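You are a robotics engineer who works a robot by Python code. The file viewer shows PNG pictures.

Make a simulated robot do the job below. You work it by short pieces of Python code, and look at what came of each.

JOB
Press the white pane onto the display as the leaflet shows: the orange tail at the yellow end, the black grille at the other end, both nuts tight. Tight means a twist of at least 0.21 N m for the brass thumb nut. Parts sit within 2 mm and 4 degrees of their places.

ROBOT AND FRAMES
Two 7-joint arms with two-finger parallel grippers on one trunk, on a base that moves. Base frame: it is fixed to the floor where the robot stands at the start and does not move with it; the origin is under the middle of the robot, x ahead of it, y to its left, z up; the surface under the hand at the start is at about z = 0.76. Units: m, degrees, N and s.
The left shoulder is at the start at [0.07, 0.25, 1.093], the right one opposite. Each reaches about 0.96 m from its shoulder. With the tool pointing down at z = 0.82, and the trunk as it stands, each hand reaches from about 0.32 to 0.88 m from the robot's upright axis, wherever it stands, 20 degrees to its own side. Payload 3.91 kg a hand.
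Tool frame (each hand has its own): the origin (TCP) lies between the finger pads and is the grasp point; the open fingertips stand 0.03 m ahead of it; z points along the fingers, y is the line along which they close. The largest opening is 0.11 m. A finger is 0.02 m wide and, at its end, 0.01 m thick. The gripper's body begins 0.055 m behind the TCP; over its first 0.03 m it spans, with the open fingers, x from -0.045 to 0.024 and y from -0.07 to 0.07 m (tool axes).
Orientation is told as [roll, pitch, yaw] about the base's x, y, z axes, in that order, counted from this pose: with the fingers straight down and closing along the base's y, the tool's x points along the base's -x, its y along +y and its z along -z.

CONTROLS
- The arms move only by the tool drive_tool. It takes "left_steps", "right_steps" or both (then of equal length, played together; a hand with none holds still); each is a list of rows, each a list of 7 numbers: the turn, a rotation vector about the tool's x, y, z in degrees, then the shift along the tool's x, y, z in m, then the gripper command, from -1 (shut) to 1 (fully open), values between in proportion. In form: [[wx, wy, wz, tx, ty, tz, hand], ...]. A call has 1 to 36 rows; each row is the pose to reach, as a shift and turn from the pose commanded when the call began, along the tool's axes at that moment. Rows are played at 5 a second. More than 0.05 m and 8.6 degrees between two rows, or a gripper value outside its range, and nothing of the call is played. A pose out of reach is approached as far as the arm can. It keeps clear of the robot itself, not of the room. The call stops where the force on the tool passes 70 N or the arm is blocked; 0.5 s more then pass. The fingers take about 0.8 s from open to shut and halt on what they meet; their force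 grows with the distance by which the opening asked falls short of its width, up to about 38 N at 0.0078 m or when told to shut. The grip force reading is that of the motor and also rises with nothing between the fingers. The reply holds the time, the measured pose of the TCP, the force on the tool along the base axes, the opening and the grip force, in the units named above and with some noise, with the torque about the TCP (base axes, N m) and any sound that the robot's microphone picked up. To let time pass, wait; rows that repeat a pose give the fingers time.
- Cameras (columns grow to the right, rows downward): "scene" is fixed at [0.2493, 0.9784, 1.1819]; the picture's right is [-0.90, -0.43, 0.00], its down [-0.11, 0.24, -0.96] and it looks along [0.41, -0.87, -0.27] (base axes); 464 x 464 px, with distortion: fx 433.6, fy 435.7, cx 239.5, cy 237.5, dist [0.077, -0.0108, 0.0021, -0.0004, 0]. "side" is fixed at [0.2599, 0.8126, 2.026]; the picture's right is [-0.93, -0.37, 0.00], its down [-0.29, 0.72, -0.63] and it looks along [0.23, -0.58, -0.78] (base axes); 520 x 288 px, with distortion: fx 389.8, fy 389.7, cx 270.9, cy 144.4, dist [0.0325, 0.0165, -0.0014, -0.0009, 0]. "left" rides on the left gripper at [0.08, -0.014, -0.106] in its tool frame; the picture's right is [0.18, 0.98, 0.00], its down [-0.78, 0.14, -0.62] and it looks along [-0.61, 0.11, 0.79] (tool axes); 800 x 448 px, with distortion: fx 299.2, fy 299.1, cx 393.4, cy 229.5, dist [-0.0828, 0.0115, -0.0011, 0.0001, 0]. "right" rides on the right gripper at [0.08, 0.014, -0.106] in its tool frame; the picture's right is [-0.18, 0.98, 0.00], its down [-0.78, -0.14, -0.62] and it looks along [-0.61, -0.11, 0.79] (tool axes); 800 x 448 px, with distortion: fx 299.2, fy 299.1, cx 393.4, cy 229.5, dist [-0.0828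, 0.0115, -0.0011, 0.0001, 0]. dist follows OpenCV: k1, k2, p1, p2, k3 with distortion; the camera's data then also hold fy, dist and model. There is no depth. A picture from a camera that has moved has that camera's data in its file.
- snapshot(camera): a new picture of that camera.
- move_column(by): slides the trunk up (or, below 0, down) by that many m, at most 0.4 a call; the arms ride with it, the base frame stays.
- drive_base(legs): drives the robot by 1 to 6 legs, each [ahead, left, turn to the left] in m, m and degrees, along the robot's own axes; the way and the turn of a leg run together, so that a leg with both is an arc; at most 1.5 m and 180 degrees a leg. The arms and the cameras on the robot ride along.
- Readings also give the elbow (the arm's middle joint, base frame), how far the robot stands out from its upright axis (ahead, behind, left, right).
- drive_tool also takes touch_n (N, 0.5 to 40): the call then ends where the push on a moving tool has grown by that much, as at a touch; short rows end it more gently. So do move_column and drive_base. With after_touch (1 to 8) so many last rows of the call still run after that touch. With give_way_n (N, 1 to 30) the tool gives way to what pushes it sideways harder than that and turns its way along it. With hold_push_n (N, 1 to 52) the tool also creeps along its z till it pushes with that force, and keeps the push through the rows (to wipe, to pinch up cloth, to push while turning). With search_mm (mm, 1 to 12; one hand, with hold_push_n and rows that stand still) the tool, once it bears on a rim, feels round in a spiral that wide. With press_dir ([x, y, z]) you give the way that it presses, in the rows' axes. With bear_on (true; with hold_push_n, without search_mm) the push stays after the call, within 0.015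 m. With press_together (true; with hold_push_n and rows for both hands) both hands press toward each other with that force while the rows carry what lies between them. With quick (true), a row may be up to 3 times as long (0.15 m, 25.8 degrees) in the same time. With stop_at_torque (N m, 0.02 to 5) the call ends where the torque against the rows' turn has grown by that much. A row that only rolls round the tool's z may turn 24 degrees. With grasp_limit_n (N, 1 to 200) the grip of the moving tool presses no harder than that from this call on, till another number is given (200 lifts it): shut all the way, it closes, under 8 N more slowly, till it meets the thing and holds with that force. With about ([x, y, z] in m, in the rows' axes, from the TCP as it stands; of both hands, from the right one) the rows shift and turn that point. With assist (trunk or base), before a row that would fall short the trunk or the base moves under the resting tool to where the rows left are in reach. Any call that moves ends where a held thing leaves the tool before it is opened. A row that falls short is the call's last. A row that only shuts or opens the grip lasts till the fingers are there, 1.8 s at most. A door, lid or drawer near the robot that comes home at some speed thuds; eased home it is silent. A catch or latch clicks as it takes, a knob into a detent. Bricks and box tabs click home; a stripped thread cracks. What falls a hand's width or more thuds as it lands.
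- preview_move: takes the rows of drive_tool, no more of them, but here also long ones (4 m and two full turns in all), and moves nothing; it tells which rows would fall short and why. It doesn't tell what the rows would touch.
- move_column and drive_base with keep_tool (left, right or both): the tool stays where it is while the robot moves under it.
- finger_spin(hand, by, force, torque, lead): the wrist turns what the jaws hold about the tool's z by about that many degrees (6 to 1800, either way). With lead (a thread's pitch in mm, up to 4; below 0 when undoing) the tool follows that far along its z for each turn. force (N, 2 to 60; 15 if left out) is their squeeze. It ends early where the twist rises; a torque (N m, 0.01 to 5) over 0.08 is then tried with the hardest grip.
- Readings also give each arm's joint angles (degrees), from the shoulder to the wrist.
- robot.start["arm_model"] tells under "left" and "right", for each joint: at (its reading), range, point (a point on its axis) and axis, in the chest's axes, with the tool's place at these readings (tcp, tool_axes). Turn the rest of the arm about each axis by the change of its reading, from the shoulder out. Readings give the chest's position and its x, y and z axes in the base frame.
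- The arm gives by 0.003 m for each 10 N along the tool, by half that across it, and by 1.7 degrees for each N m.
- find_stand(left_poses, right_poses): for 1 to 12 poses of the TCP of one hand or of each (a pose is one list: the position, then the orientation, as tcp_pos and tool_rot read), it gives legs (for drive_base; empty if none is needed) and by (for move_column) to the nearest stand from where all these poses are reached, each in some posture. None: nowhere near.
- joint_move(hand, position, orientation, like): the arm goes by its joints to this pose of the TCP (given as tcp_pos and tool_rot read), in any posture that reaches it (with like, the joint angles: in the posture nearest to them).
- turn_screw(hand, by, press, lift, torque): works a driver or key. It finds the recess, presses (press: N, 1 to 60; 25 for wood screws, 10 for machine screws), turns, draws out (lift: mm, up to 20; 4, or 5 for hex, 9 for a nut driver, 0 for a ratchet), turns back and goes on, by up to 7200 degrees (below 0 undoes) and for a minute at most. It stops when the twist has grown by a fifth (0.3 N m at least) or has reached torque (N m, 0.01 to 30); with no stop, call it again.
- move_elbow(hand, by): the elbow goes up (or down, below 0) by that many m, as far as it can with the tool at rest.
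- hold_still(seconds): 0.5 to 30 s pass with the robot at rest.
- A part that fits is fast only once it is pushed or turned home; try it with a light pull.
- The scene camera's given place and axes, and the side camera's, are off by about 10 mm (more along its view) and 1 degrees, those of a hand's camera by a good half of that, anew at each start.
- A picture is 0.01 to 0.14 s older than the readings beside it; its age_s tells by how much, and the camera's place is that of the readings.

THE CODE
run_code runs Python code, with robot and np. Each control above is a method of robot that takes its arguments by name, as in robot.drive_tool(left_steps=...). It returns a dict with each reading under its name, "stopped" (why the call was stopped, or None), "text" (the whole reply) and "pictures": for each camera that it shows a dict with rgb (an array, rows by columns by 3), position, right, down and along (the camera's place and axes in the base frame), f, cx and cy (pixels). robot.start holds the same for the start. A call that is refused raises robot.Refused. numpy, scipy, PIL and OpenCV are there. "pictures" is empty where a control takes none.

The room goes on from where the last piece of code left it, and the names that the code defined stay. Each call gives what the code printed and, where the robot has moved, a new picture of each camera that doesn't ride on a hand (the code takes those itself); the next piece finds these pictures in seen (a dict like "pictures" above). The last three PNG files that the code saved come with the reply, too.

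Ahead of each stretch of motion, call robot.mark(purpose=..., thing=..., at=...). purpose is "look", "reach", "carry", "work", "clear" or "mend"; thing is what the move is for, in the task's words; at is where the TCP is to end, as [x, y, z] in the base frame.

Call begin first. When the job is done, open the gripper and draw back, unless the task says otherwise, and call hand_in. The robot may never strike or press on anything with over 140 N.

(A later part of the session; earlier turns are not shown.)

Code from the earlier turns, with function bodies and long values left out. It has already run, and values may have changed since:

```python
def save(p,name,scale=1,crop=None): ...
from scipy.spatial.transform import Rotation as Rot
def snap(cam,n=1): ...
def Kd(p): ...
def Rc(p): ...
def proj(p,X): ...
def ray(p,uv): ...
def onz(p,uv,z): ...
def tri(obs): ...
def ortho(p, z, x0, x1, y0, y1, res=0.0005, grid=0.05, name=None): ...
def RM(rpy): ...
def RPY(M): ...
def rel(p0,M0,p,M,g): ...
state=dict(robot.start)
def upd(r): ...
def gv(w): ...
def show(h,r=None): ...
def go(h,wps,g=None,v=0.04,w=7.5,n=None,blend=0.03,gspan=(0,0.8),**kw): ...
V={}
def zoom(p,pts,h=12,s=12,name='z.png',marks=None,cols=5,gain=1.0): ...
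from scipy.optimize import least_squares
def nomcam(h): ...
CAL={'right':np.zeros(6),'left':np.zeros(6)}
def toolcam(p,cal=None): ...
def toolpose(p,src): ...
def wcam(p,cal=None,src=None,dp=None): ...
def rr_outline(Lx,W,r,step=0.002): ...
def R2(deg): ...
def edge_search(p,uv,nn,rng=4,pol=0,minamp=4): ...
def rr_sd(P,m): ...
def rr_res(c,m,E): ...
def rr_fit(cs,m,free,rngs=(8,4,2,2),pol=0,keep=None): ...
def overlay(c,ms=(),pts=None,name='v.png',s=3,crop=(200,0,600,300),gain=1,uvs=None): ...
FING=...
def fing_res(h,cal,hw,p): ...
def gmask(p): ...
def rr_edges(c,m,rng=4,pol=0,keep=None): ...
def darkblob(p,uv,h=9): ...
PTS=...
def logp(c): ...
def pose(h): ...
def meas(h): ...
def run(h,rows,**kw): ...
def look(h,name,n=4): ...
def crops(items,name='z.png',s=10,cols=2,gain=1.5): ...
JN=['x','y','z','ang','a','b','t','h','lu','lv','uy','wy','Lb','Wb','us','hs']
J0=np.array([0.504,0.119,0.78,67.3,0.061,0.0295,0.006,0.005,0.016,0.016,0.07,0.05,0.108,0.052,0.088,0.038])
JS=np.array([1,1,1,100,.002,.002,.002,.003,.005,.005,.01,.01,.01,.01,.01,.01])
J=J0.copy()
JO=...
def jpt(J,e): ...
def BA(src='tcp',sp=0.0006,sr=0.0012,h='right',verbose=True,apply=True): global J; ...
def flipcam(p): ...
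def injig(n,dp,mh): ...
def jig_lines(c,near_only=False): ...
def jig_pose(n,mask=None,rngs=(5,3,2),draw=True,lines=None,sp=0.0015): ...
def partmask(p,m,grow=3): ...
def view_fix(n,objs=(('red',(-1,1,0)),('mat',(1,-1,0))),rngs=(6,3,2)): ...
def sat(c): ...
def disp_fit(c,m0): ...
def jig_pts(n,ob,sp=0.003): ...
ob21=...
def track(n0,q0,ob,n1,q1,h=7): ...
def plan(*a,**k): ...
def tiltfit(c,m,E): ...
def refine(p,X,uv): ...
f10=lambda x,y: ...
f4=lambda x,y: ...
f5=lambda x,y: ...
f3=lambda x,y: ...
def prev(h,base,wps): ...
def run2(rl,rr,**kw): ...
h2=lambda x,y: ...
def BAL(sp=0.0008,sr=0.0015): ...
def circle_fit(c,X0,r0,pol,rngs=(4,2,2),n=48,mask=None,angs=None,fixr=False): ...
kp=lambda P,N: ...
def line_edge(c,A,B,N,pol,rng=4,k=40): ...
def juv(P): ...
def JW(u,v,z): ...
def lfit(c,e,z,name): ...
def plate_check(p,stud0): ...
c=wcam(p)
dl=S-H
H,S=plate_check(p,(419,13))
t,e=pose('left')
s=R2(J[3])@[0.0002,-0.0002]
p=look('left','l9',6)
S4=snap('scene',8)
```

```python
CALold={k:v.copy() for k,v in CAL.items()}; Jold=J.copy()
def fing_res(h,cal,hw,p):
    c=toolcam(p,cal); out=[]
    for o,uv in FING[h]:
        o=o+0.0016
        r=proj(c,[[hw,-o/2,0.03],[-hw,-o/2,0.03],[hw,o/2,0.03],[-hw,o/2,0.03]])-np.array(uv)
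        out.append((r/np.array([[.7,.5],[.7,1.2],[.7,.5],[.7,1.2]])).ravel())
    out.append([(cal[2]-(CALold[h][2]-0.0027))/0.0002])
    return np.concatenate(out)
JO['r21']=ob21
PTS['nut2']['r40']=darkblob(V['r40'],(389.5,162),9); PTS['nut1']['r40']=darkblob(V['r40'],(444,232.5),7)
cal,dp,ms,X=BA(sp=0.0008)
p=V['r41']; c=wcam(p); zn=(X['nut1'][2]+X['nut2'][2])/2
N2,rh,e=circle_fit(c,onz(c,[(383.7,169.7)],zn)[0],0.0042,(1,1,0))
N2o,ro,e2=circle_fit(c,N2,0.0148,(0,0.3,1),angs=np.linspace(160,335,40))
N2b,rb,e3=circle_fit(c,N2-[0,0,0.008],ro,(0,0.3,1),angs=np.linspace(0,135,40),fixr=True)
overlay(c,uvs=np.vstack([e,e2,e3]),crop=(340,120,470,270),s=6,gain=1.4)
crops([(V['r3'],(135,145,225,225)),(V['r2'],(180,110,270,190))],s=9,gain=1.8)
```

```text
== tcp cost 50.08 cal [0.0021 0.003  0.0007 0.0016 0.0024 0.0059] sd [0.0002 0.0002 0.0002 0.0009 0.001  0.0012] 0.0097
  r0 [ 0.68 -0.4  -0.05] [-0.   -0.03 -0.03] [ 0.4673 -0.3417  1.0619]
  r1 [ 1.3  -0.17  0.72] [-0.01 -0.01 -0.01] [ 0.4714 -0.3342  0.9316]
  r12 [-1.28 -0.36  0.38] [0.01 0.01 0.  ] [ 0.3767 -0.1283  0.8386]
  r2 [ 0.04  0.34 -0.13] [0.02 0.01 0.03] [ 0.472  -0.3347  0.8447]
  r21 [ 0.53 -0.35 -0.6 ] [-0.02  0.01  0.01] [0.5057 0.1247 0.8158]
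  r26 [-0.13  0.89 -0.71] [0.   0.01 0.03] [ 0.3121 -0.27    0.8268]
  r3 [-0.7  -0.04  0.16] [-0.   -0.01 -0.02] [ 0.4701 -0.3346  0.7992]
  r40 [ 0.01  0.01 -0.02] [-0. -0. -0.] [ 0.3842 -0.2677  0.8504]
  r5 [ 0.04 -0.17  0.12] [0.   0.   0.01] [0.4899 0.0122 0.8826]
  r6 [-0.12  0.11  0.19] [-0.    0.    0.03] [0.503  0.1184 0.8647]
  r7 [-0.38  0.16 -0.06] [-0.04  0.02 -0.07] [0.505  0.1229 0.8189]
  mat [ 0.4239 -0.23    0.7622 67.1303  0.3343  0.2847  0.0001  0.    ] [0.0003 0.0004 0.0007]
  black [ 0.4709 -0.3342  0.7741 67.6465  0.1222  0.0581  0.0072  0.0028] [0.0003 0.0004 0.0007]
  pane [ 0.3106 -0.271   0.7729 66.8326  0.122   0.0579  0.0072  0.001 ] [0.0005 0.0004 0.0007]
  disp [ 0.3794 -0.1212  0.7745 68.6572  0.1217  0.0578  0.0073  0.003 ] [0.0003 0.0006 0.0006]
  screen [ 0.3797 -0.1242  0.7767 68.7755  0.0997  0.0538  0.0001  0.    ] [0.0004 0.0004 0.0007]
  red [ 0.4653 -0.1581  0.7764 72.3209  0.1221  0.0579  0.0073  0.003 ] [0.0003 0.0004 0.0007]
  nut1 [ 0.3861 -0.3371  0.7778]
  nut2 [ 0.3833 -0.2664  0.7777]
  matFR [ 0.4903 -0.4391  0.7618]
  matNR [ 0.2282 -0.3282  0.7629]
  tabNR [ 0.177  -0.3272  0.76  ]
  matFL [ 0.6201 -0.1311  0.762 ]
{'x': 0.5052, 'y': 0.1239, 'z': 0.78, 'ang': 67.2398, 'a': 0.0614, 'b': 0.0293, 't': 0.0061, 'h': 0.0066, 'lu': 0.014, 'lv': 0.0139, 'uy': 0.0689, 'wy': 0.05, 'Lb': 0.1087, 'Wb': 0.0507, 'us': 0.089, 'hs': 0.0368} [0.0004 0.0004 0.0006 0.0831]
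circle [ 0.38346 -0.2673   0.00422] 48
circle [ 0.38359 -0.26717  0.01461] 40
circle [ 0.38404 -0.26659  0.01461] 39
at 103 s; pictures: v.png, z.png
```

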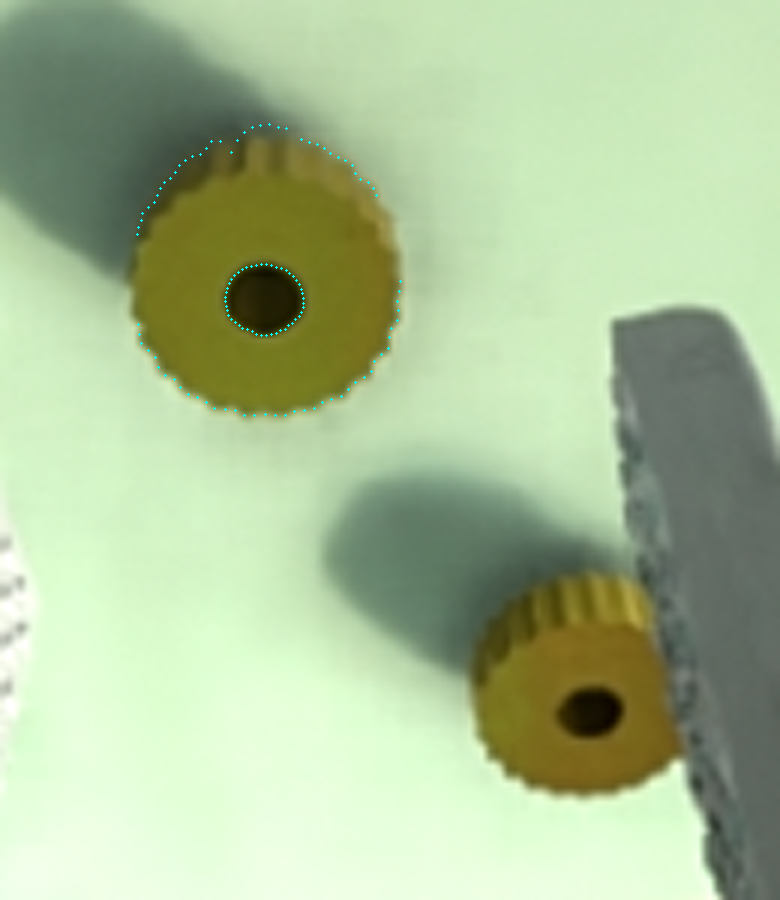

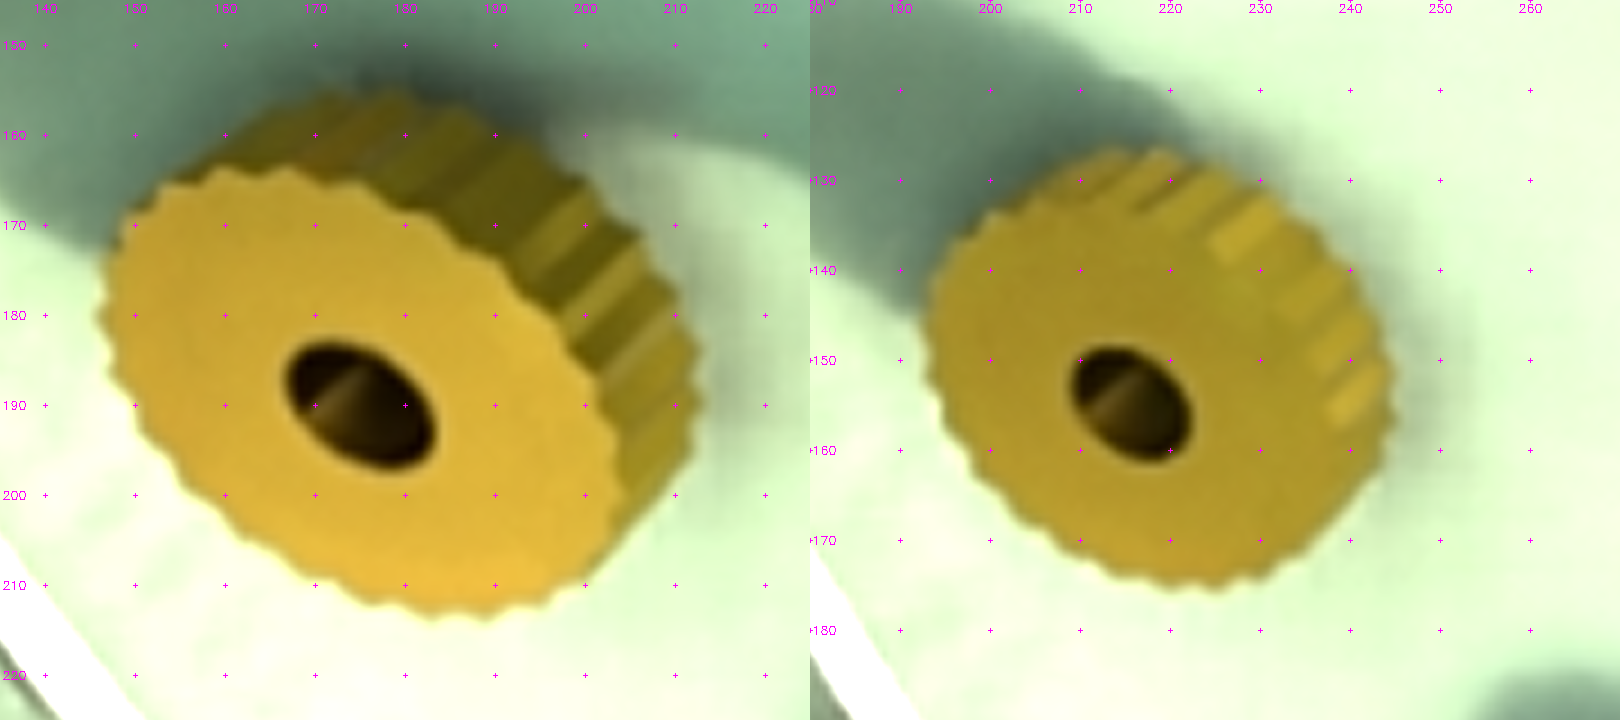

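```python
CAL['left']=CALold['left']+np.array([0.0014,-0.0002,-0.0026,0,0,0])
robot.mark(purpose='clear',thing='blue plate',at=[0.60,0.42,1.0])
r=run('left',[[0,0,0,0,0,-0.001,gv(0.04)]])
if state['left_opening']<0.03: r=run('left',[[0,0,0,0,0,0,gv(0.04)]])
t,e=pose('left')
rl=plan('left',[[t[0],t[1],0.89,0,0,e[2]-3],[0.60,0.42,1.0,0,0,45]],blend=0.025)
rr=plan('right',[[0.3838,-0.2671,0.82,0,0,-112.3],[0.3838,-0.2671,0.797,0,0,-112.3]],g=gv(0.044),n=len(rl),blend=0.015)
pv=robot.preview_move(left_steps=rl,right_steps=rr); print(len(rr),pv['text'])
if 'every row' in pv['text']:
    robot.mark(purpose='reach',thing='brass thumb nut',at=[0.3835,-0.267,0.796])
    r=run2(rl,rr)
    p=look('right','r42')
    def nut_in_tool(p,zg):
        fc=flipcam(p)
        for it in range(2):
            g=proj(fc,[[0,0,zg]])[0] if it==0 else g
            g=darkblob(p,g,14); H,rh,e=circle_fit(fc,onz(fc,[g],zg)[0],0.0042,(1,1,0))
            O,ro,e2=circle_fit(fc,H,0.0146,(-0.5,0,1),angs=np.linspace(115,245,40),rngs=(3,2))
            P=onz(fc,e2,zg)[:,:2]; ro=np.median(np.linalg.norm(P-H[:2],axis=1))
            zg=fc['position'][2]+(zg-fc['position'][2])*0.01455/ro
        H=onz(fc,proj(fc,H),zg)[0]; print('nut top in tool',H.round(4),'uv',np.round(g,1)); overlay(fc,uvs=np.vstack([e,e2]),crop=(300,130,480,290),s=6,gain=1.3); return H
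    Hn=nut_in_tool(p,-0.019)
```

```text
t 104.0 stopped: None | left [0.4997, 0.1114, 0.8308] [0.0, 0.2, 66.9] F [0.2, 0.3, 0.1] T [0.01, -0.03, 0.02] open 0.0405 gf 0.1 J [53.3, 39.0, -82.1, 129.3, 57.9, -95.0, 169.2] []
{"left joints allow a turn about the tool's z of": [360.0, -20.0]}
12 every row is in reach
t 107.4 stopped: None | left [0.5988, 0.418, 1.0003] [0.0, 0.4, 45.3] F [0.0, 0.1, 0.9] T [0.01, -0.01, -0.01] open 0.0405 gf 0.0 J [61.6, 92.2, -62.4, 129.3, 90.6, -88.5, 98.1] []
t 107.4 stopped: None | right [0.3852, -0.265, 0.7981] [-0.1, 0.0, -112.2] F [0.1, -0.3, -0.2] T [0.0, -0.02, -0.01] open 0.0444 gf 0.1 J [51.2, 65.5, -86.1, 131.5, -123.4, 77.7, -14.0] []
r42 cam [ 0.385  -0.2654  0.7959] [   0.     -0.12 -112.2 ] cmd [ 0.3838 -0.2671  0.797 ] [   0.     0.  -112.3] avg [ 0.3847 -0.2658  0.797 ]
circle [-0.00146  0.00032  0.0042 ] 48
circle [-0.00125  0.00033  0.01456] 40
circle [-0.00252  0.00053  0.00425] 48
circle [-0.0023   0.00054  0.01475] 40
nut top in tool [-0.0025  0.0005 -0.0206] uv [390.7 211.7]
at 107 s; pictures: scene, side, v.png
```

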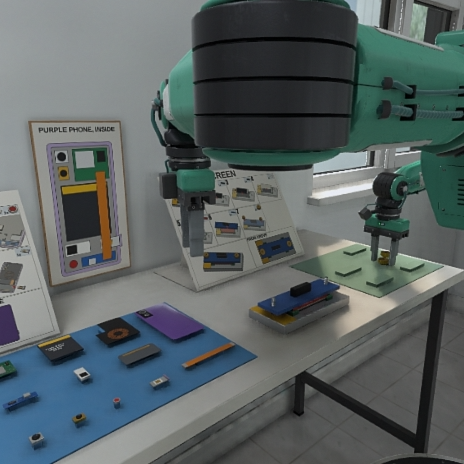

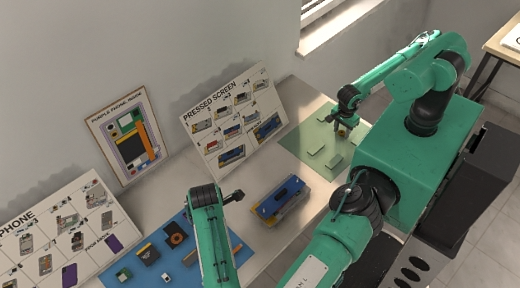

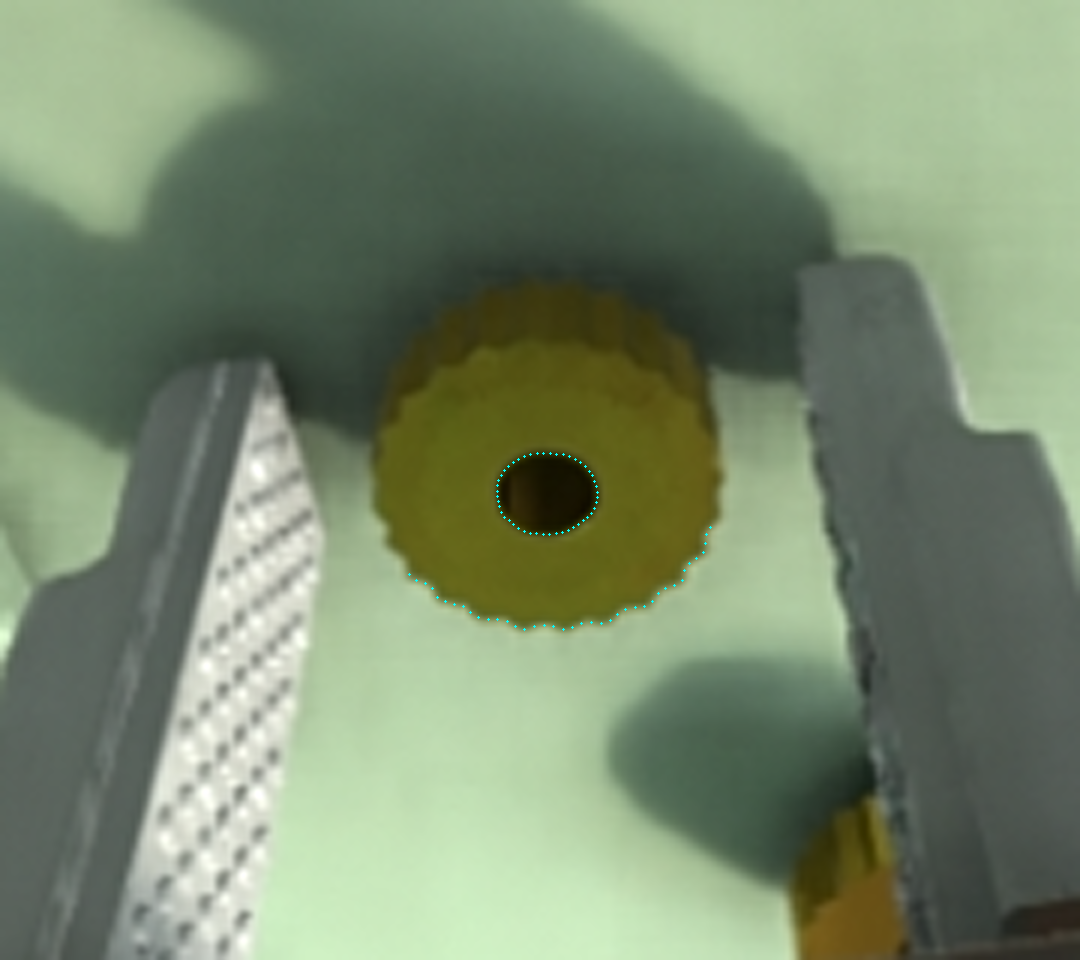

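```python
r=run('right',[[0,0,0,-0.0012,-0.0003,0.0007,gv(0.038)],[0,0,0,-0.0012,-0.0003,0.0007,-1]],grasp_limit_n=22)
p=look('right','r43')
x=view_fix('r43',objs=(('mat',(1,-1,0)),))
def nut_in_tool(p,zg,g=None):
    fc=flipcam(p); g=darkblob(p,proj(fc,[[0,0,zg]])[0] if g is None else g,14)
    H,rh,e=circle_fit(fc,onz(fc,[g],zg)[0],0.0042,(1,1,0))
    print('nut top in tool',H.round(4),'uv',proj(fc,H).round(1)); overlay(fc,uvs=e,crop=(300,130,480,290),s=6,gain=1.3); return H
Hn=nut_in_tool(p,0.7777-(p['tcp'][2]+x[2]))
```

```text
t 109.1 stopped: None | right [0.381, -0.2657, 0.797] [0.0, 0.1, -112.2] F [-0.9, 1.6, 1.7] T [0.06, 0.01, 0.02] open 0.0289 gf 22.4 J [51.0, 65.9, -86.1, 131.7, -123.6, 77.2, -14.2] []
{"right joints allow a turn about the tool's z of": [190.0, -160.0]}
r43 cam [ 0.3842 -0.2656  0.7963] [   0.04    0.14 -112.25] cmd [ 0.3831 -0.2681  0.7963] [   0.     0.  -112.3] avg [ 0.3828 -0.2665  0.7965]
view r43 0.6 [-0.3  -0.06  0.1 ] [ 0.01 -0.    0.01] [ 0.3825 -0.2665  0.7966]
circle [ 0.00025 -0.00003  0.0042 ] 48
nut top in tool [ 0.0002 -0.     -0.0189] uv [[390.7 209.1]]
at 109 s; pictures: scene, side, v.png
```

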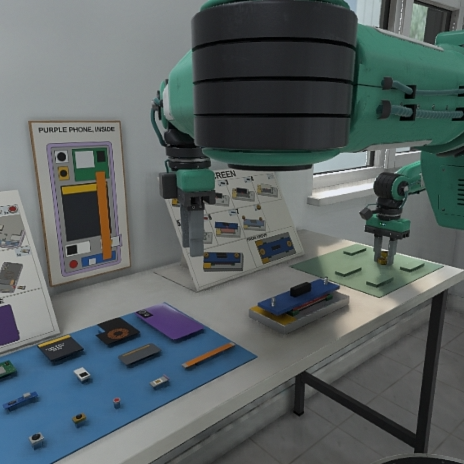

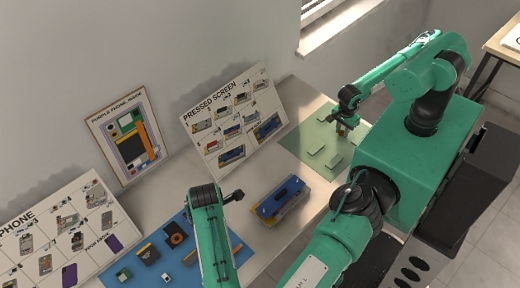

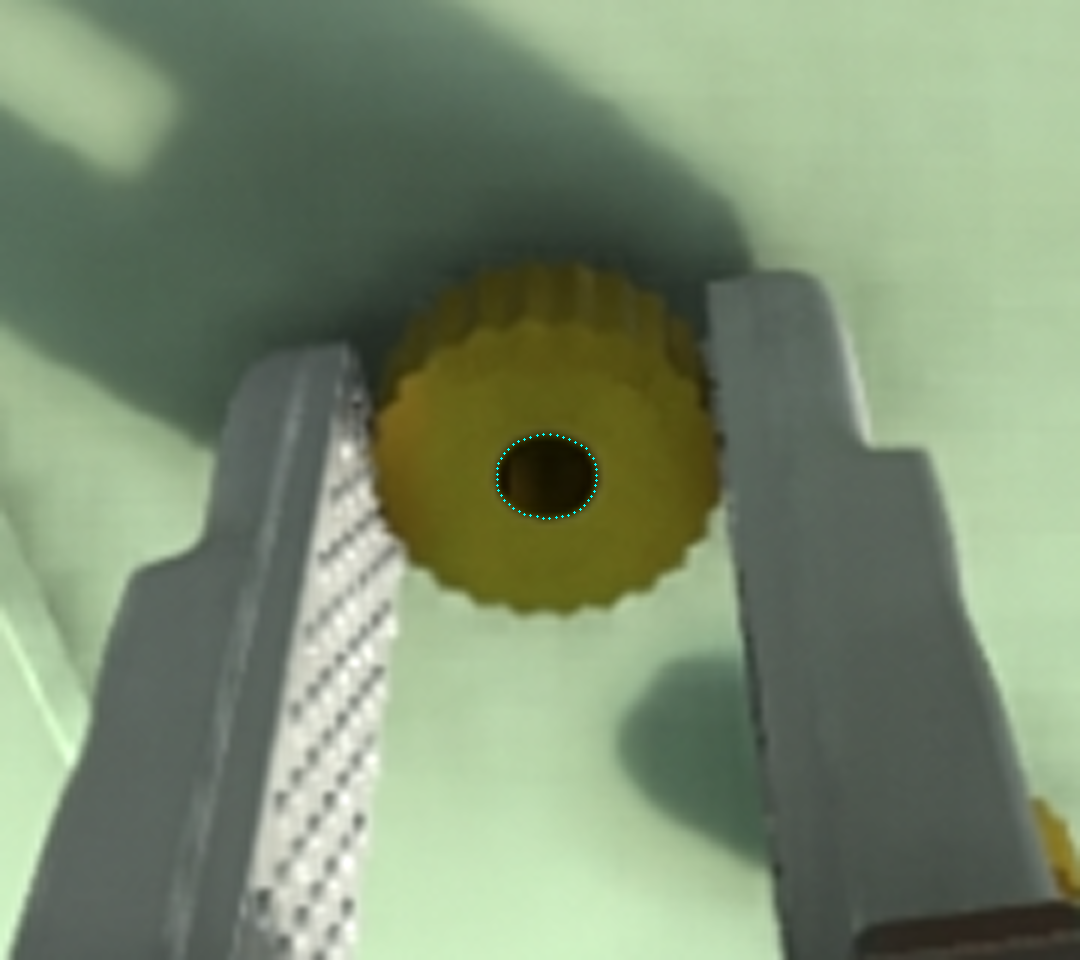

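```python
SA=JW(-0.0885,0,0.8168); SB=JW(0.0885,0,0.8168); print(SA,SB)
robot.mark(purpose='carry',thing='brass thumb nut',at=[float(SA[0]),float(SA[1]),0.848])
t,e=pose('right')
rows=plan('right',[[t[0],t[1],0.85,0,0,e[2]],[0.45,-0.03,0.888,0,0,-112.7],[SA[0],SA[1]-0.0005,0.888,0,0,-112.7],[SA[0],SA[1]-0.0005,0.878,0,0,-112.7]],blend=0.025)
pv=robot.preview_move(right_steps=rows); print(len(rows),pv['text'])
if 'every row' in pv['text']:
    r=run('right',rows); p=look('right','r44',6); Hn2=nut_in_tool(p,Hn[2]); save(p,'r.png',4,(240,0,540,300))
    S4=snap('scene',8); save(S4,'s.png',12,(280,240,360,315))
```

```text
[0.47100209 0.04227484 0.8168    ] [0.53947907 0.20549219 0.8168    ]
12 every row is in reach
t 112.3 stopped: None | right [0.4706, 0.0445, 0.8775] [0.3, 0.2, -112.8] F [-0.4, 0.4, -0.9] T [0.0, 0.02, 0.02] open 0.0289 gf 22.3 J [64.4, 12.9, -87.6, 118.9, -114.3, 98.6, 20.9] []
{"right joints allow a turn about the tool's z of": [160.0, -200.0]}
r44 cam [0.4709 0.0421 0.8776] [   0.3     0.2  -112.82] cmd [0.471  0.0418 0.878 ] [   0.     0.  -112.7] avg [0.4708 0.0428 0.8777]
circle [ 0.00026 -0.00008  0.00423] 48
nut top in tool [ 0.0003 -0.0001 -0.0189] uv [[390.7 209. ]]
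at 112 s; pictures: scene, side, v.png, r.png, s.png
```

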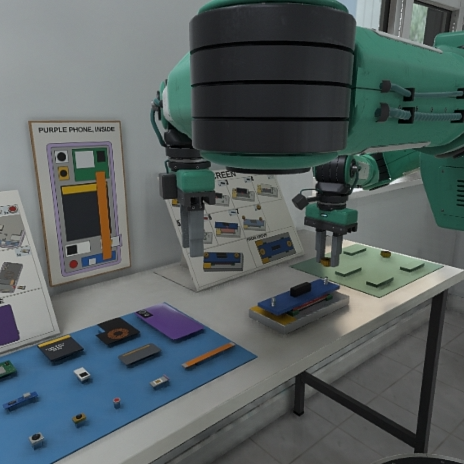

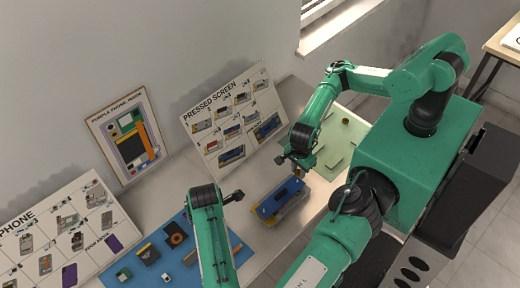

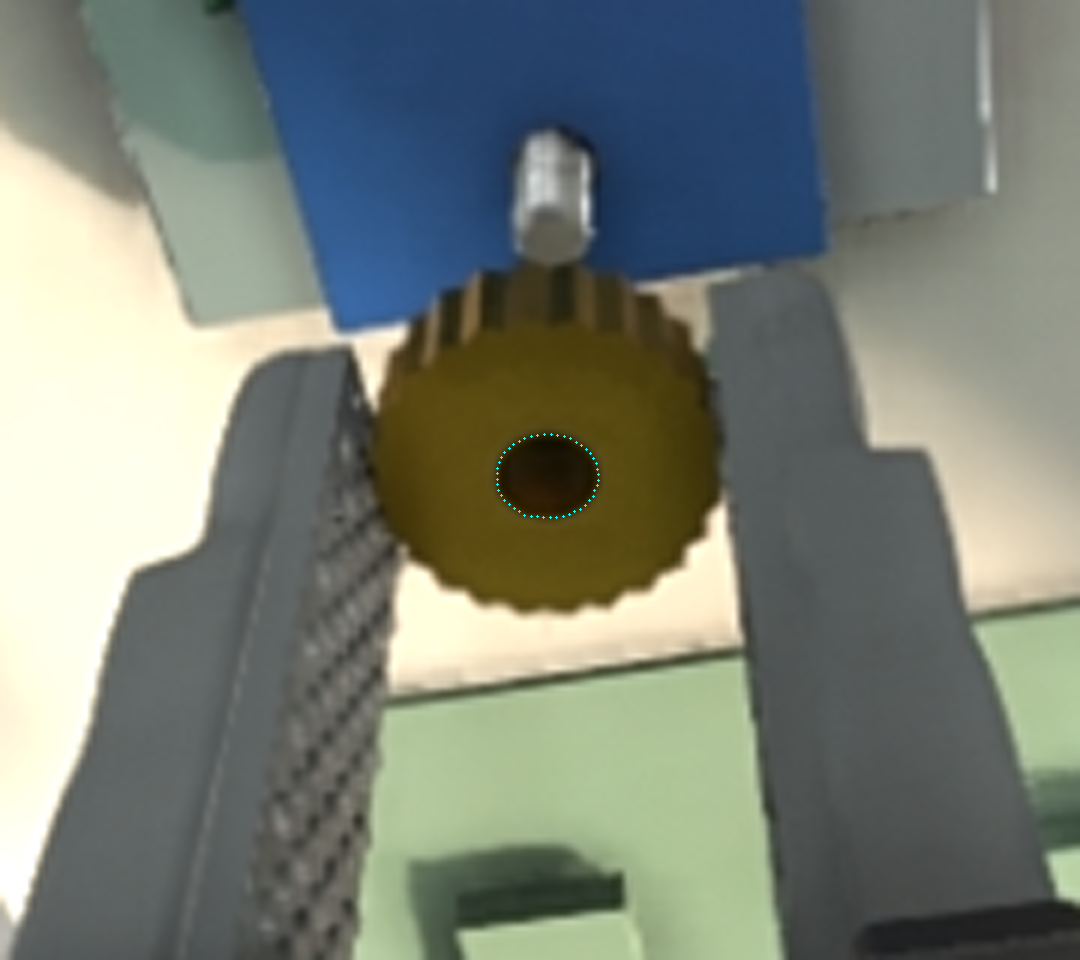

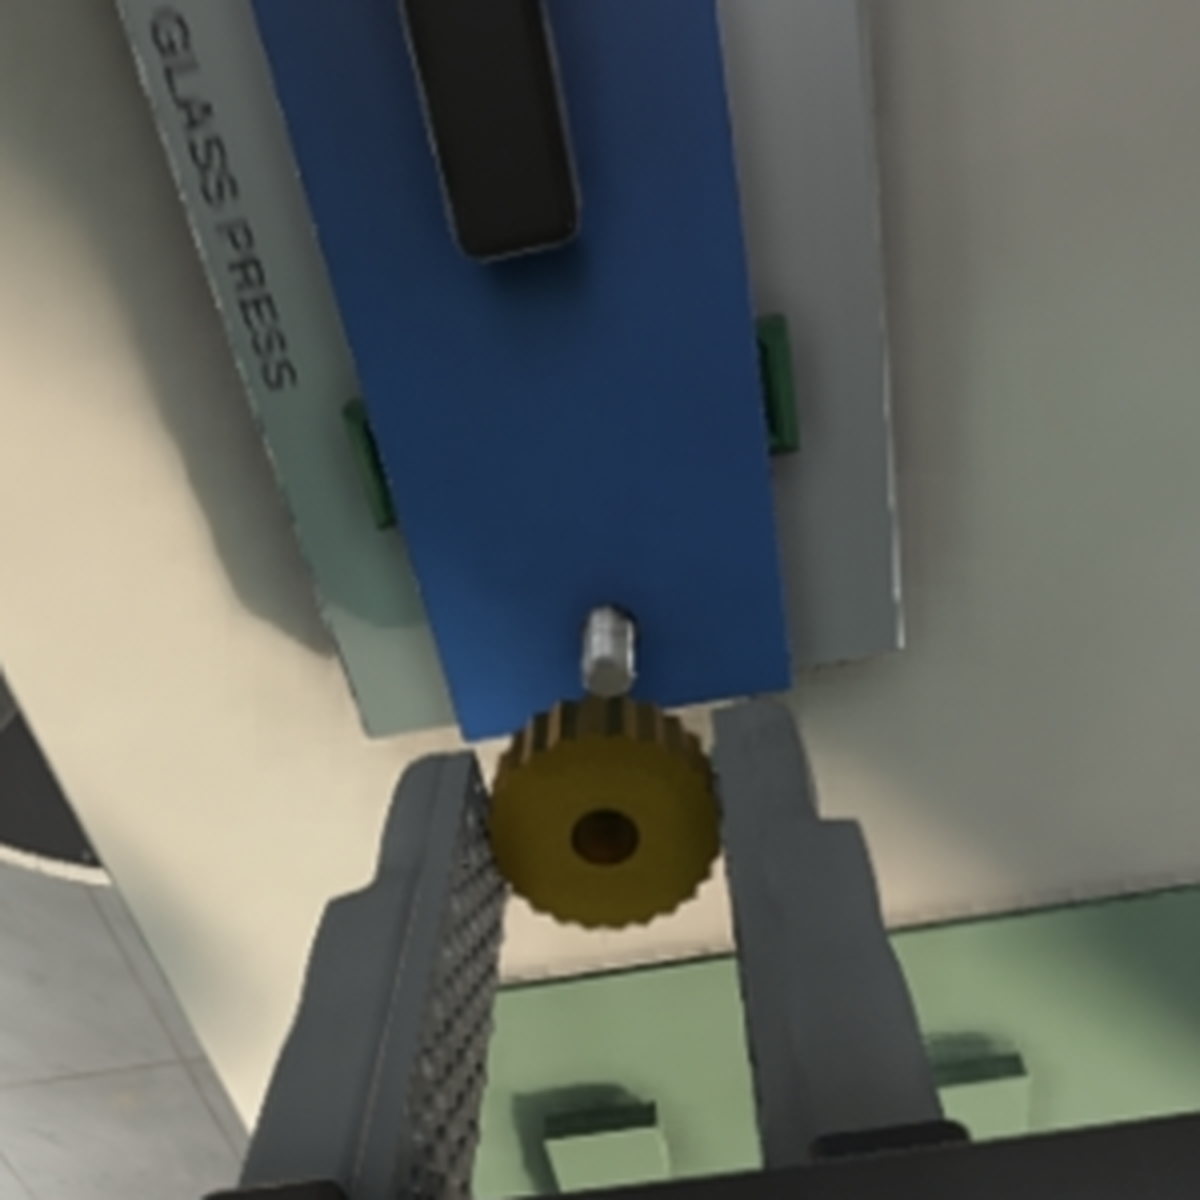

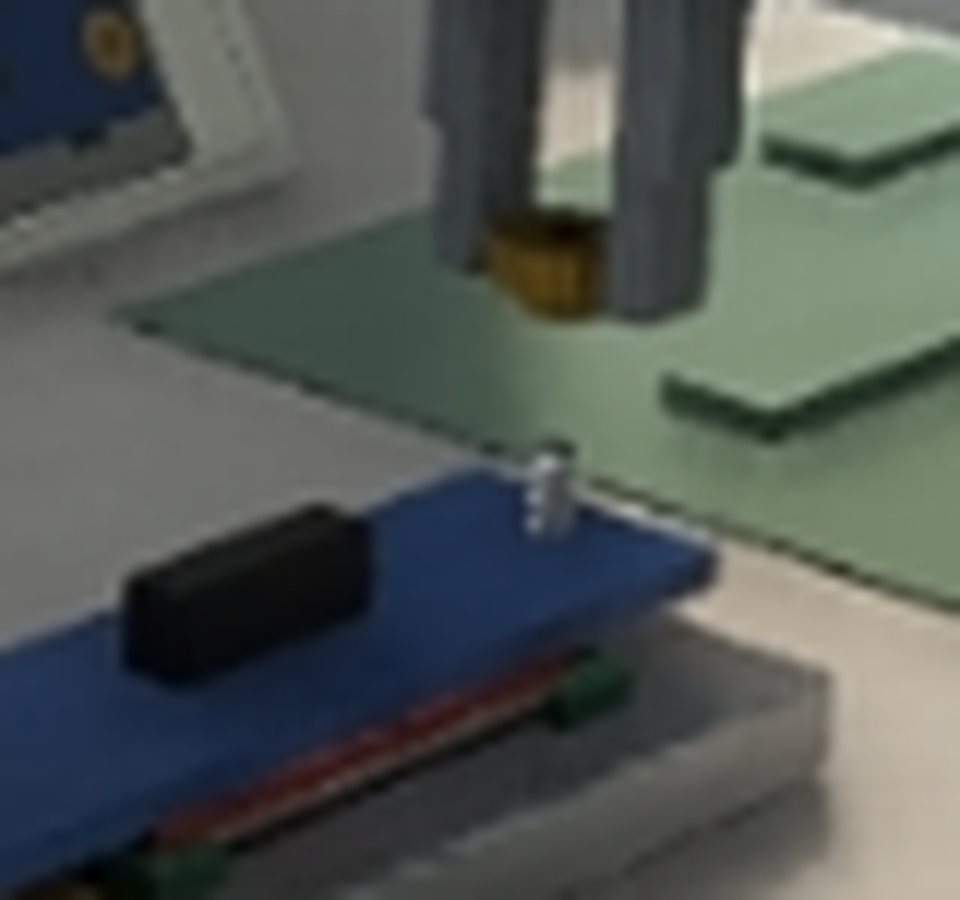

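```python
obA=[('-Lb,Wb,0',331.6,184.1),('-Lb,-Wb,0',465.9,161.7),('-a-t,b+t,h',333.9,132.1),('lu-a,b+t,h',324.9,101.9),('-a-t,-b-t,h',439.6,112.1),('lu-a,-b-t,0',435.6,77.6),('-us,0,hs',391.5,168.9)]
zoom(p,[o[1:] for o in obA],gain=1.5,cols=4)
qA=jig_pts('r44',obA); c=wcam(p,dp=qA)
def nut_off(n,q,S,Hn):
    t,M=toolpose(V[n],'tcp'); t=t+q[:3]; M=Rot.from_rotvec(q[3:]).as_matrix()@M
    b=t+M@np.array([Hn[0],-Hn[1],-Hn[2]+0.0158]); d=b-S; print('nut bottom - stud top',(d*1000).round(2),'uv',(d[:2]@R2(J[3])*1000).round(2),RPY(M).round(2)); return d
print('stud seen',juv(onz(c,[(391.5,168.9)],0.8168))*1000)
d=nut_off('r44',qA,jpt(J,'-us,0,hs'),Hn)
for z in(0.797,0.798,0.799,0.8): print(z,(juv(onz(c,[(355.6,185.3),(437.6,171.5)],z))*1000).round(1).tolist())
```

```text
r44 cost 32.3 [-0.49 -0.9   0.34] [ 0.3  -0.11 -0.01] [0.4704 0.0419 0.8781]
[ 0.8 -0.2 -1.3 -0.2  0.3 -0.5  0.1 -0.6  0.2 -0.4 -0.4 -0.7  0.3  2.4]
stud seen [[-87.34191586  -0.0971502 ]]
nut bottom - stud top [-0.12  0.49 26.54] uv [0.41 0.31] [   0.19    0.45 -112.78]
0.797 [[-104.5, 29.2], [-104.4, -29.0]]
0.798 [[-104.0, 29.0], [-103.9, -28.9]]
0.799 [[-103.5, 28.7], [-103.4, -28.9]]
0.8 [[-103.0, 28.5], [-102.9, -28.8]]
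at 112 s; pictures: z.png
```

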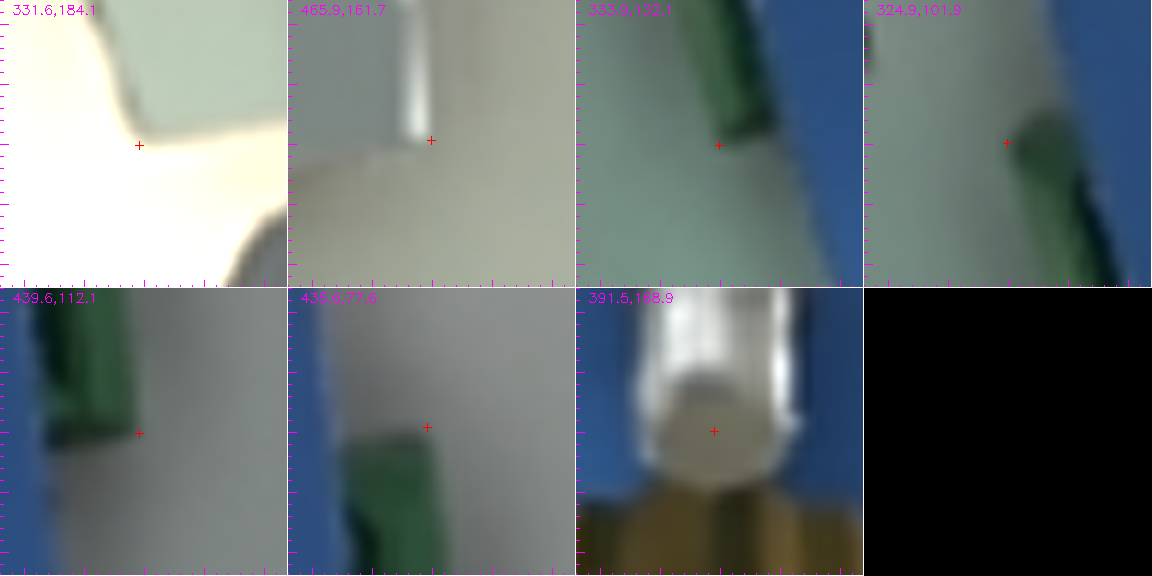

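```python
obA=[('-Lb,Wb,0',331.8,184.1),('-Lb,-Wb,0',465.5,162.0),('-a-t,b+t,h',334.0,132.1),('lu-a,b+t,h',325.0,102.1),('-a-t,-b-t,h',439.3,112.1),('lu-a,-b-t,0',435.7,77.9),('-us,0,hs',391.6,169.2)]
JO['r44']=obA
mm=np.r_[0.0008,0,-0.021,0.55,0.122,0.058,0.0073,0.005]
q37=jig_pose('r37',partmask(V['r37'],mm,2),draw=False); c37=wcam(V['r37'],dp=q37)
Xs,rs,e=circle_fit(c37,jpt(J,'us,0,hs-0.0025'),0.004,(0,0,-1),angs=np.linspace(150,290,30),fixr=True); print(juv(Xs),juv(onz(c37,[(340.5,2.5)],0.816)))
J0[14]=0.0885; JS[14]=0.0003
cal,dp,ms,X=BA(sp=0.0008,verbose=False); print({k:round(float(v),4) for k,v in zip(JN,J)},cal.round(4))
qA=jig_pts('r44',obA); Hn=nut_in_tool(p,Hn[2]); d=nut_off('r44',qA,jpt(J,'-us,0,hs'),Hn)
```

```text
jig_pose r37 107 cost 4.2 [-0.6   1.06  0.63] [ 0.01 -0.    0.08] tcp [0.5048 0.1255 0.8239]
circle [0.53948 0.20612 0.004  ] 27
[0.08907878 0.00024315] [[ 0.08786179 -0.00011258]]
{'x': 0.5053, 'y': 0.124, 'z': 0.7797, 'ang': 67.2279, 'a': 0.0615, 'b': 0.0294, 't': 0.0061, 'h': 0.0066, 'lu': 0.014, 'lv': 0.014, 'uy': 0.069, 'wy': 0.0501, 'Lb': 0.1089, 'Wb': 0.051, 'us': 0.0882, 'hs': 0.0356} [0.0021 0.003  0.0007 0.0017 0.0025 0.0061]
r44 cost 4.1 [-0.14 -0.21  0.26] [ 0.07 -0.    0.03] [0.4707 0.0426 0.878 ]
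[ 0.2  0.1 -0.5 -0.1  0.2 -0.1 -0.  -0.3  0.5  0.2 -0.4 -0.4  0.   0.5]
circle [ 0.00027 -0.00008  0.00423] 48
nut top in tool [ 0.0003 -0.0001 -0.0189] uv [[390.7 209. ]]
nut bottom - stud top [-0.08  0.21 28.02] uv [0.16 0.16] [   0.17    0.2  -112.74]
at 112 s; pictures: v.png
```

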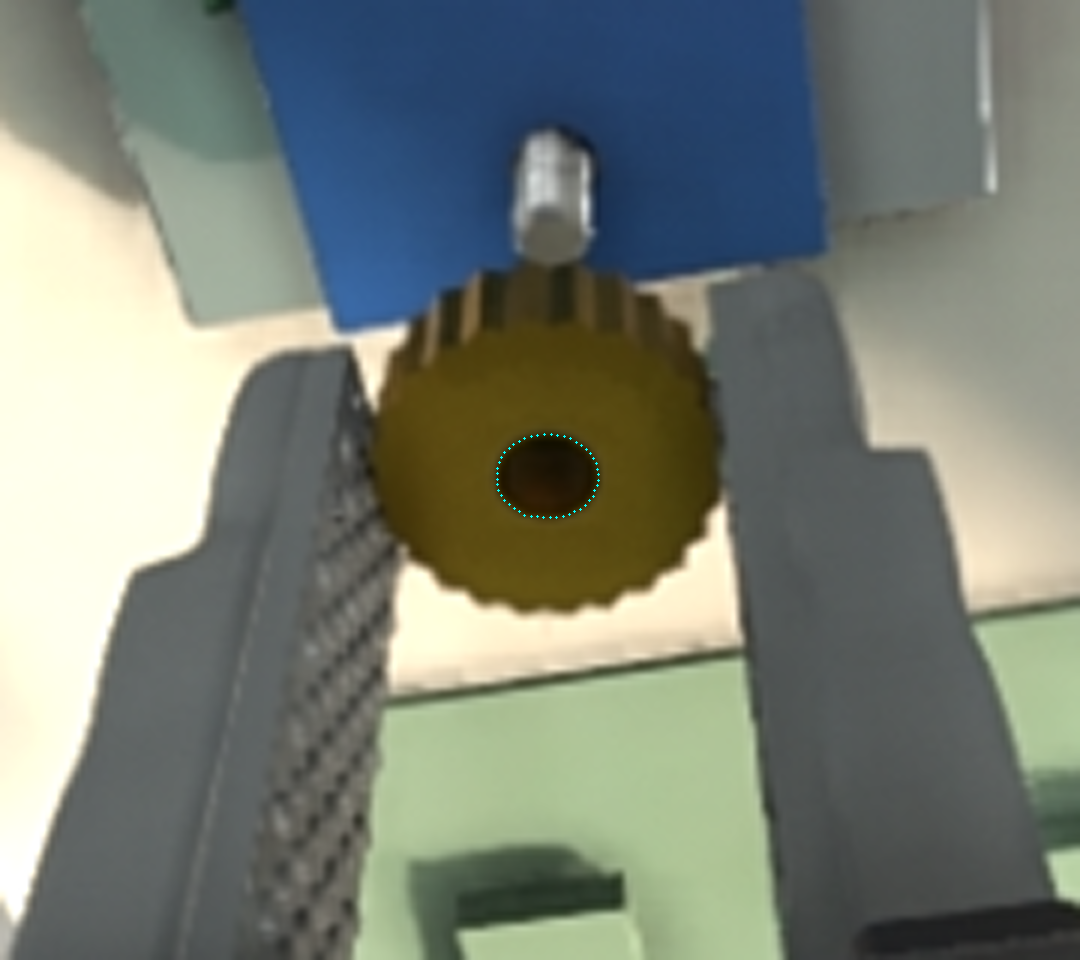

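```python
t,e=pose('right')
r=go('right',[[t[0],t[1],t[2]-0.040,0,0,e[2]]],v=0.003,touch_n=4)
p=look('right','r45',6); Hn2=nut_in_tool(p,Hn[2])
selA=obA[2:6]
ob=track('r44',qA,selA,'r45',qA,6); q=jig_pts('r45',ob); d=nut_off('r45',q,jpt(J,'-us,0,hs'),Hn2)
overlay(wcam(p,dp=q),pts=[jpt(J,o[0]) for o in obA],crop=(240,0,540,300),s=4,gain=1.3)
S4=snap('scene',8); save(S4,'s.png',12,(280,240,360,315))
```

```text
t 115.9 stopped: None | right [0.4717, 0.042, 0.8385] [0.3, 0.2, -112.8] F [-0.2, 1.1, -0.7] T [0.04, 0.03, 0.01] open 0.0289 gf 22.1 J [61.8, 13.5, -90.9, 116.5, -118.5, 95.2, 19.2] []
{"right joints allow a turn about the tool's z of": [170.0, -200.0]}
r45 cam [0.4721 0.042  0.8376] [   0.28    0.17 -112.87] cmd [0.471  0.0418 0.838 ] [   0.     0.  -112.7] avg [0.4716 0.0419 0.838 ]
circle [ 0.00062 -0.00011  0.00425] 48
nut top in tool [ 0.0006 -0.0001 -0.0189] uv [[390.7 208.4]]
r45 cost 3.3 [-0.99  0.12 -0.07] [0.01 0.05 0.14] [0.4706 0.0421 0.838 ]
[-0.  -0.   0.   0.1  0.7 -0.2 -0.6  0.1]
nut bottom - stud top [ -0.04  -0.05 -12.  ] uv [-0.07  0.02] [   0.15    0.12 -112.65]
at 116 s; pictures: scene, side, v.png, s.png
```

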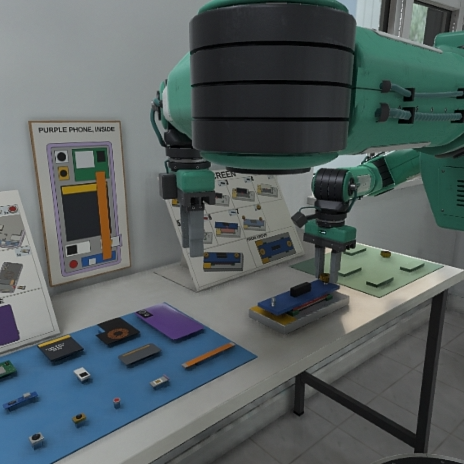

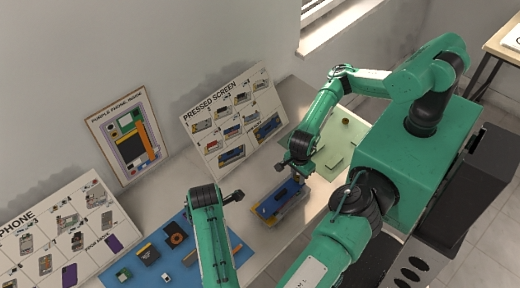

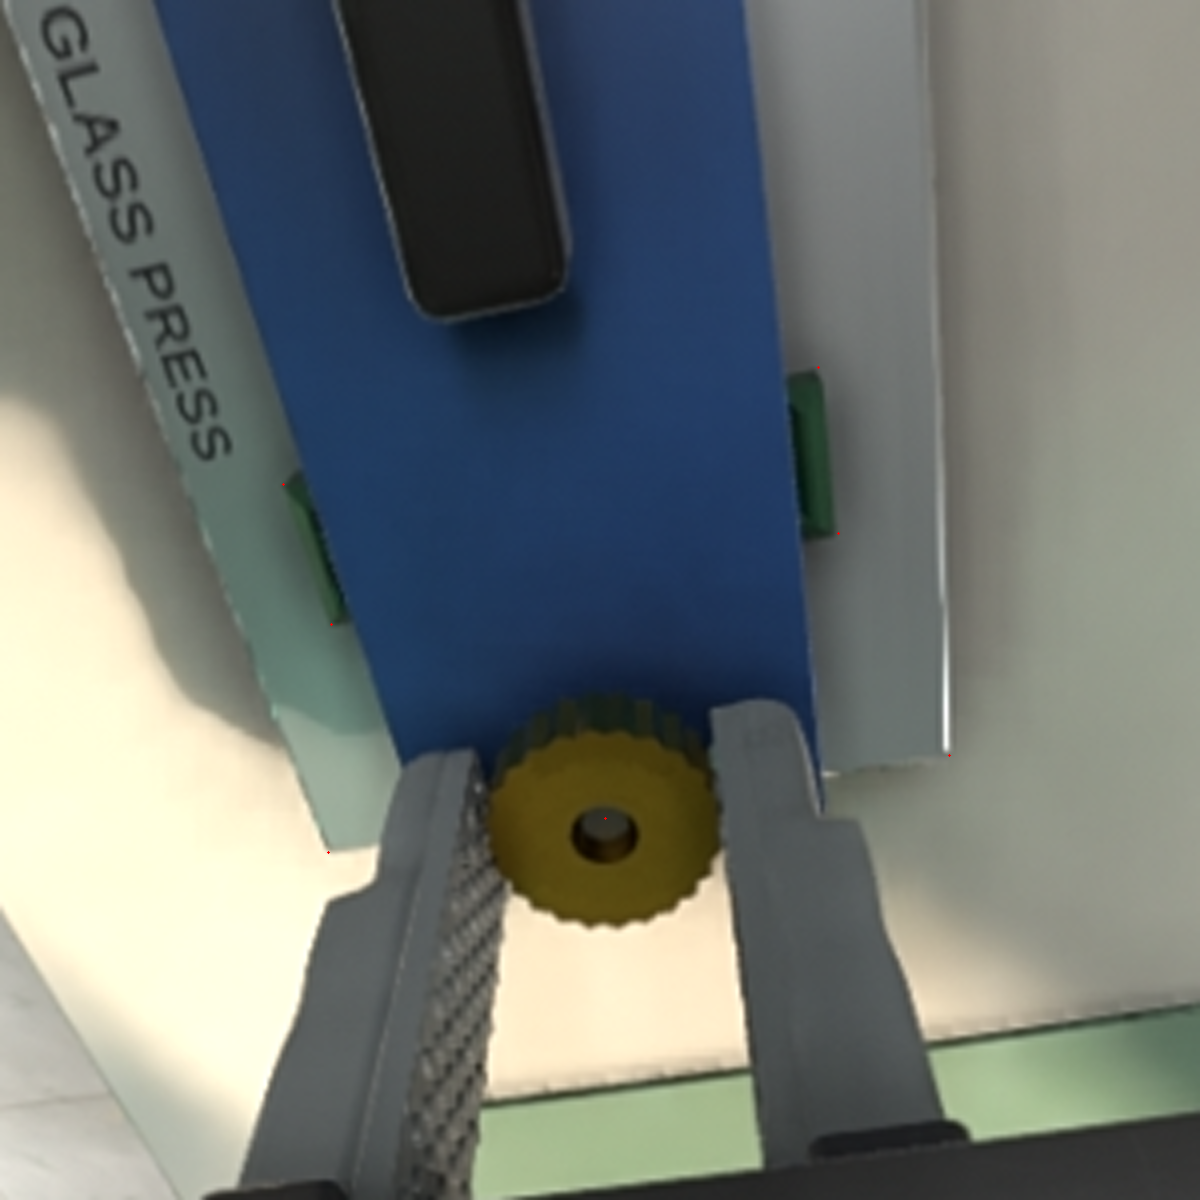

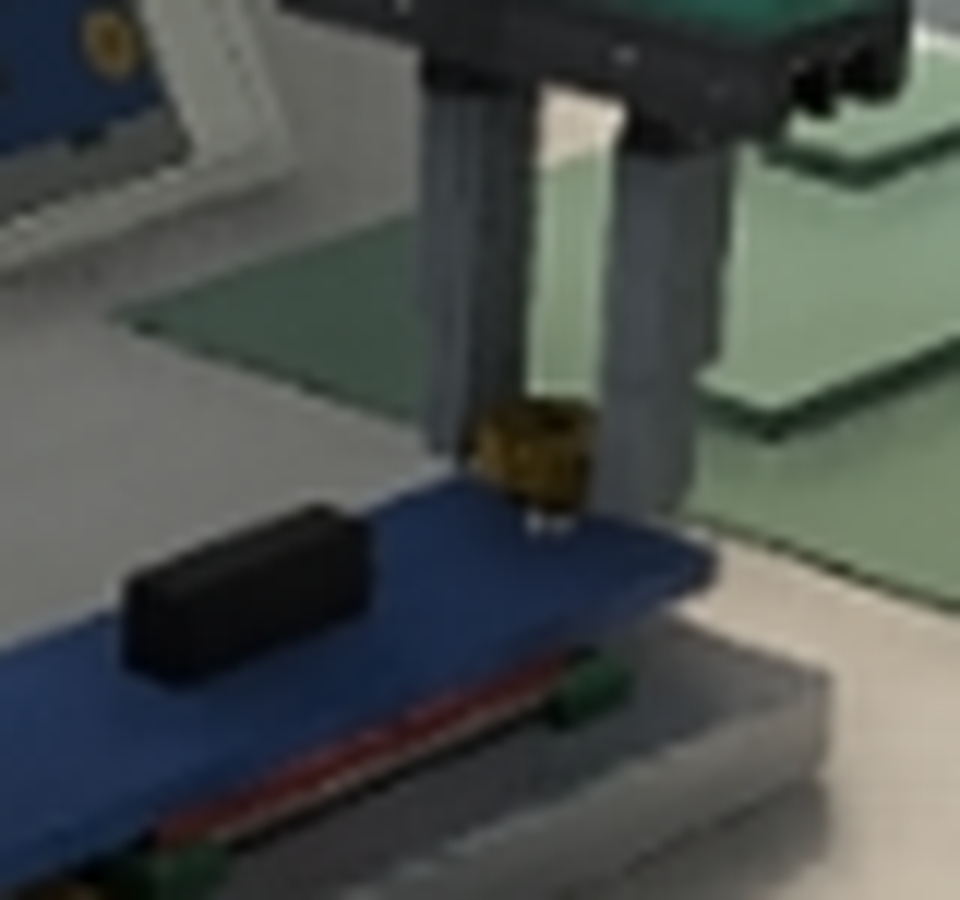

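```python
t,e=pose('right')
r=go('right',[[t[0],t[1],t[2]-0.008,0,0,e[2]]],v=0.0015,touch_n=3)
p=look('right','r46',6); Hn2=nut_in_tool(p,Hn[2]); q45=q; ob45=[(o[0],*proj(wcam(V['r45'],dp=q45),jpt(J,o[0]))[0]) for o in obA[:6]]
ob=track('r45',q45,ob45,'r46',q45,6); q=jig_pts('r46',ob); d=nut_off('r46',q,jpt(J,'-us,0,hs'),Hn2)
S4=snap('scene',8); save(S4,'s.png',12,(280,240,360,315))
```

```text
t 117.1 stopped: stopped in row 3 (right hand): the force on the tool changed by as much as was asked; the commanded pose now lies on the row's line, as far along as the tool got | right [0.4718, 0.042, 0.8385] [0.2, 0.2, -112.8] F [-0.2, 0.6, -1.0] T [0.02, 0.0, 0.0] open 0.0289 gf 21.8 J [61.8, 13.5, -90.9, 116.5, -118.4, 95.2, 19.2] []
CMD reset [0.472 0.042 0.838]
{"right joints allow a turn about the tool's z of": [160.0, -200.0], 'stopped in row 3 (right hand)': "the force on the tool changed by as much as was asked; the commanded pose now lies on the row's line, as far along as the tool got"}
r46 cam [0.4721 0.0421 0.8376] [   0.25    0.13 -112.88] cmd [0.472 0.042 0.838] [   0.     0.  -112.7] avg [0.472 0.042 0.838]
circle [ 0.00062 -0.00011  0.00425] 48
nut top in tool [ 0.0006 -0.0001 -0.0189] uv [[390.7 208.4]]
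r46 cost 0.7 [-1.32  0.02  0.02] [0.02 0.04 0.12] [0.4706 0.0421 0.838 ]
[ 0.1  0.   0.  -0.1 -0.   0.2 -0.  -0.1  0.  -0.1 -0.1 -0. ]
nut bottom - stud top [ -0.05  -0.04 -11.91] uv [-0.05  0.03] [   0.11    0.11 -112.67]
at 117 s; pictures: scene, side, v.png, s.png
```

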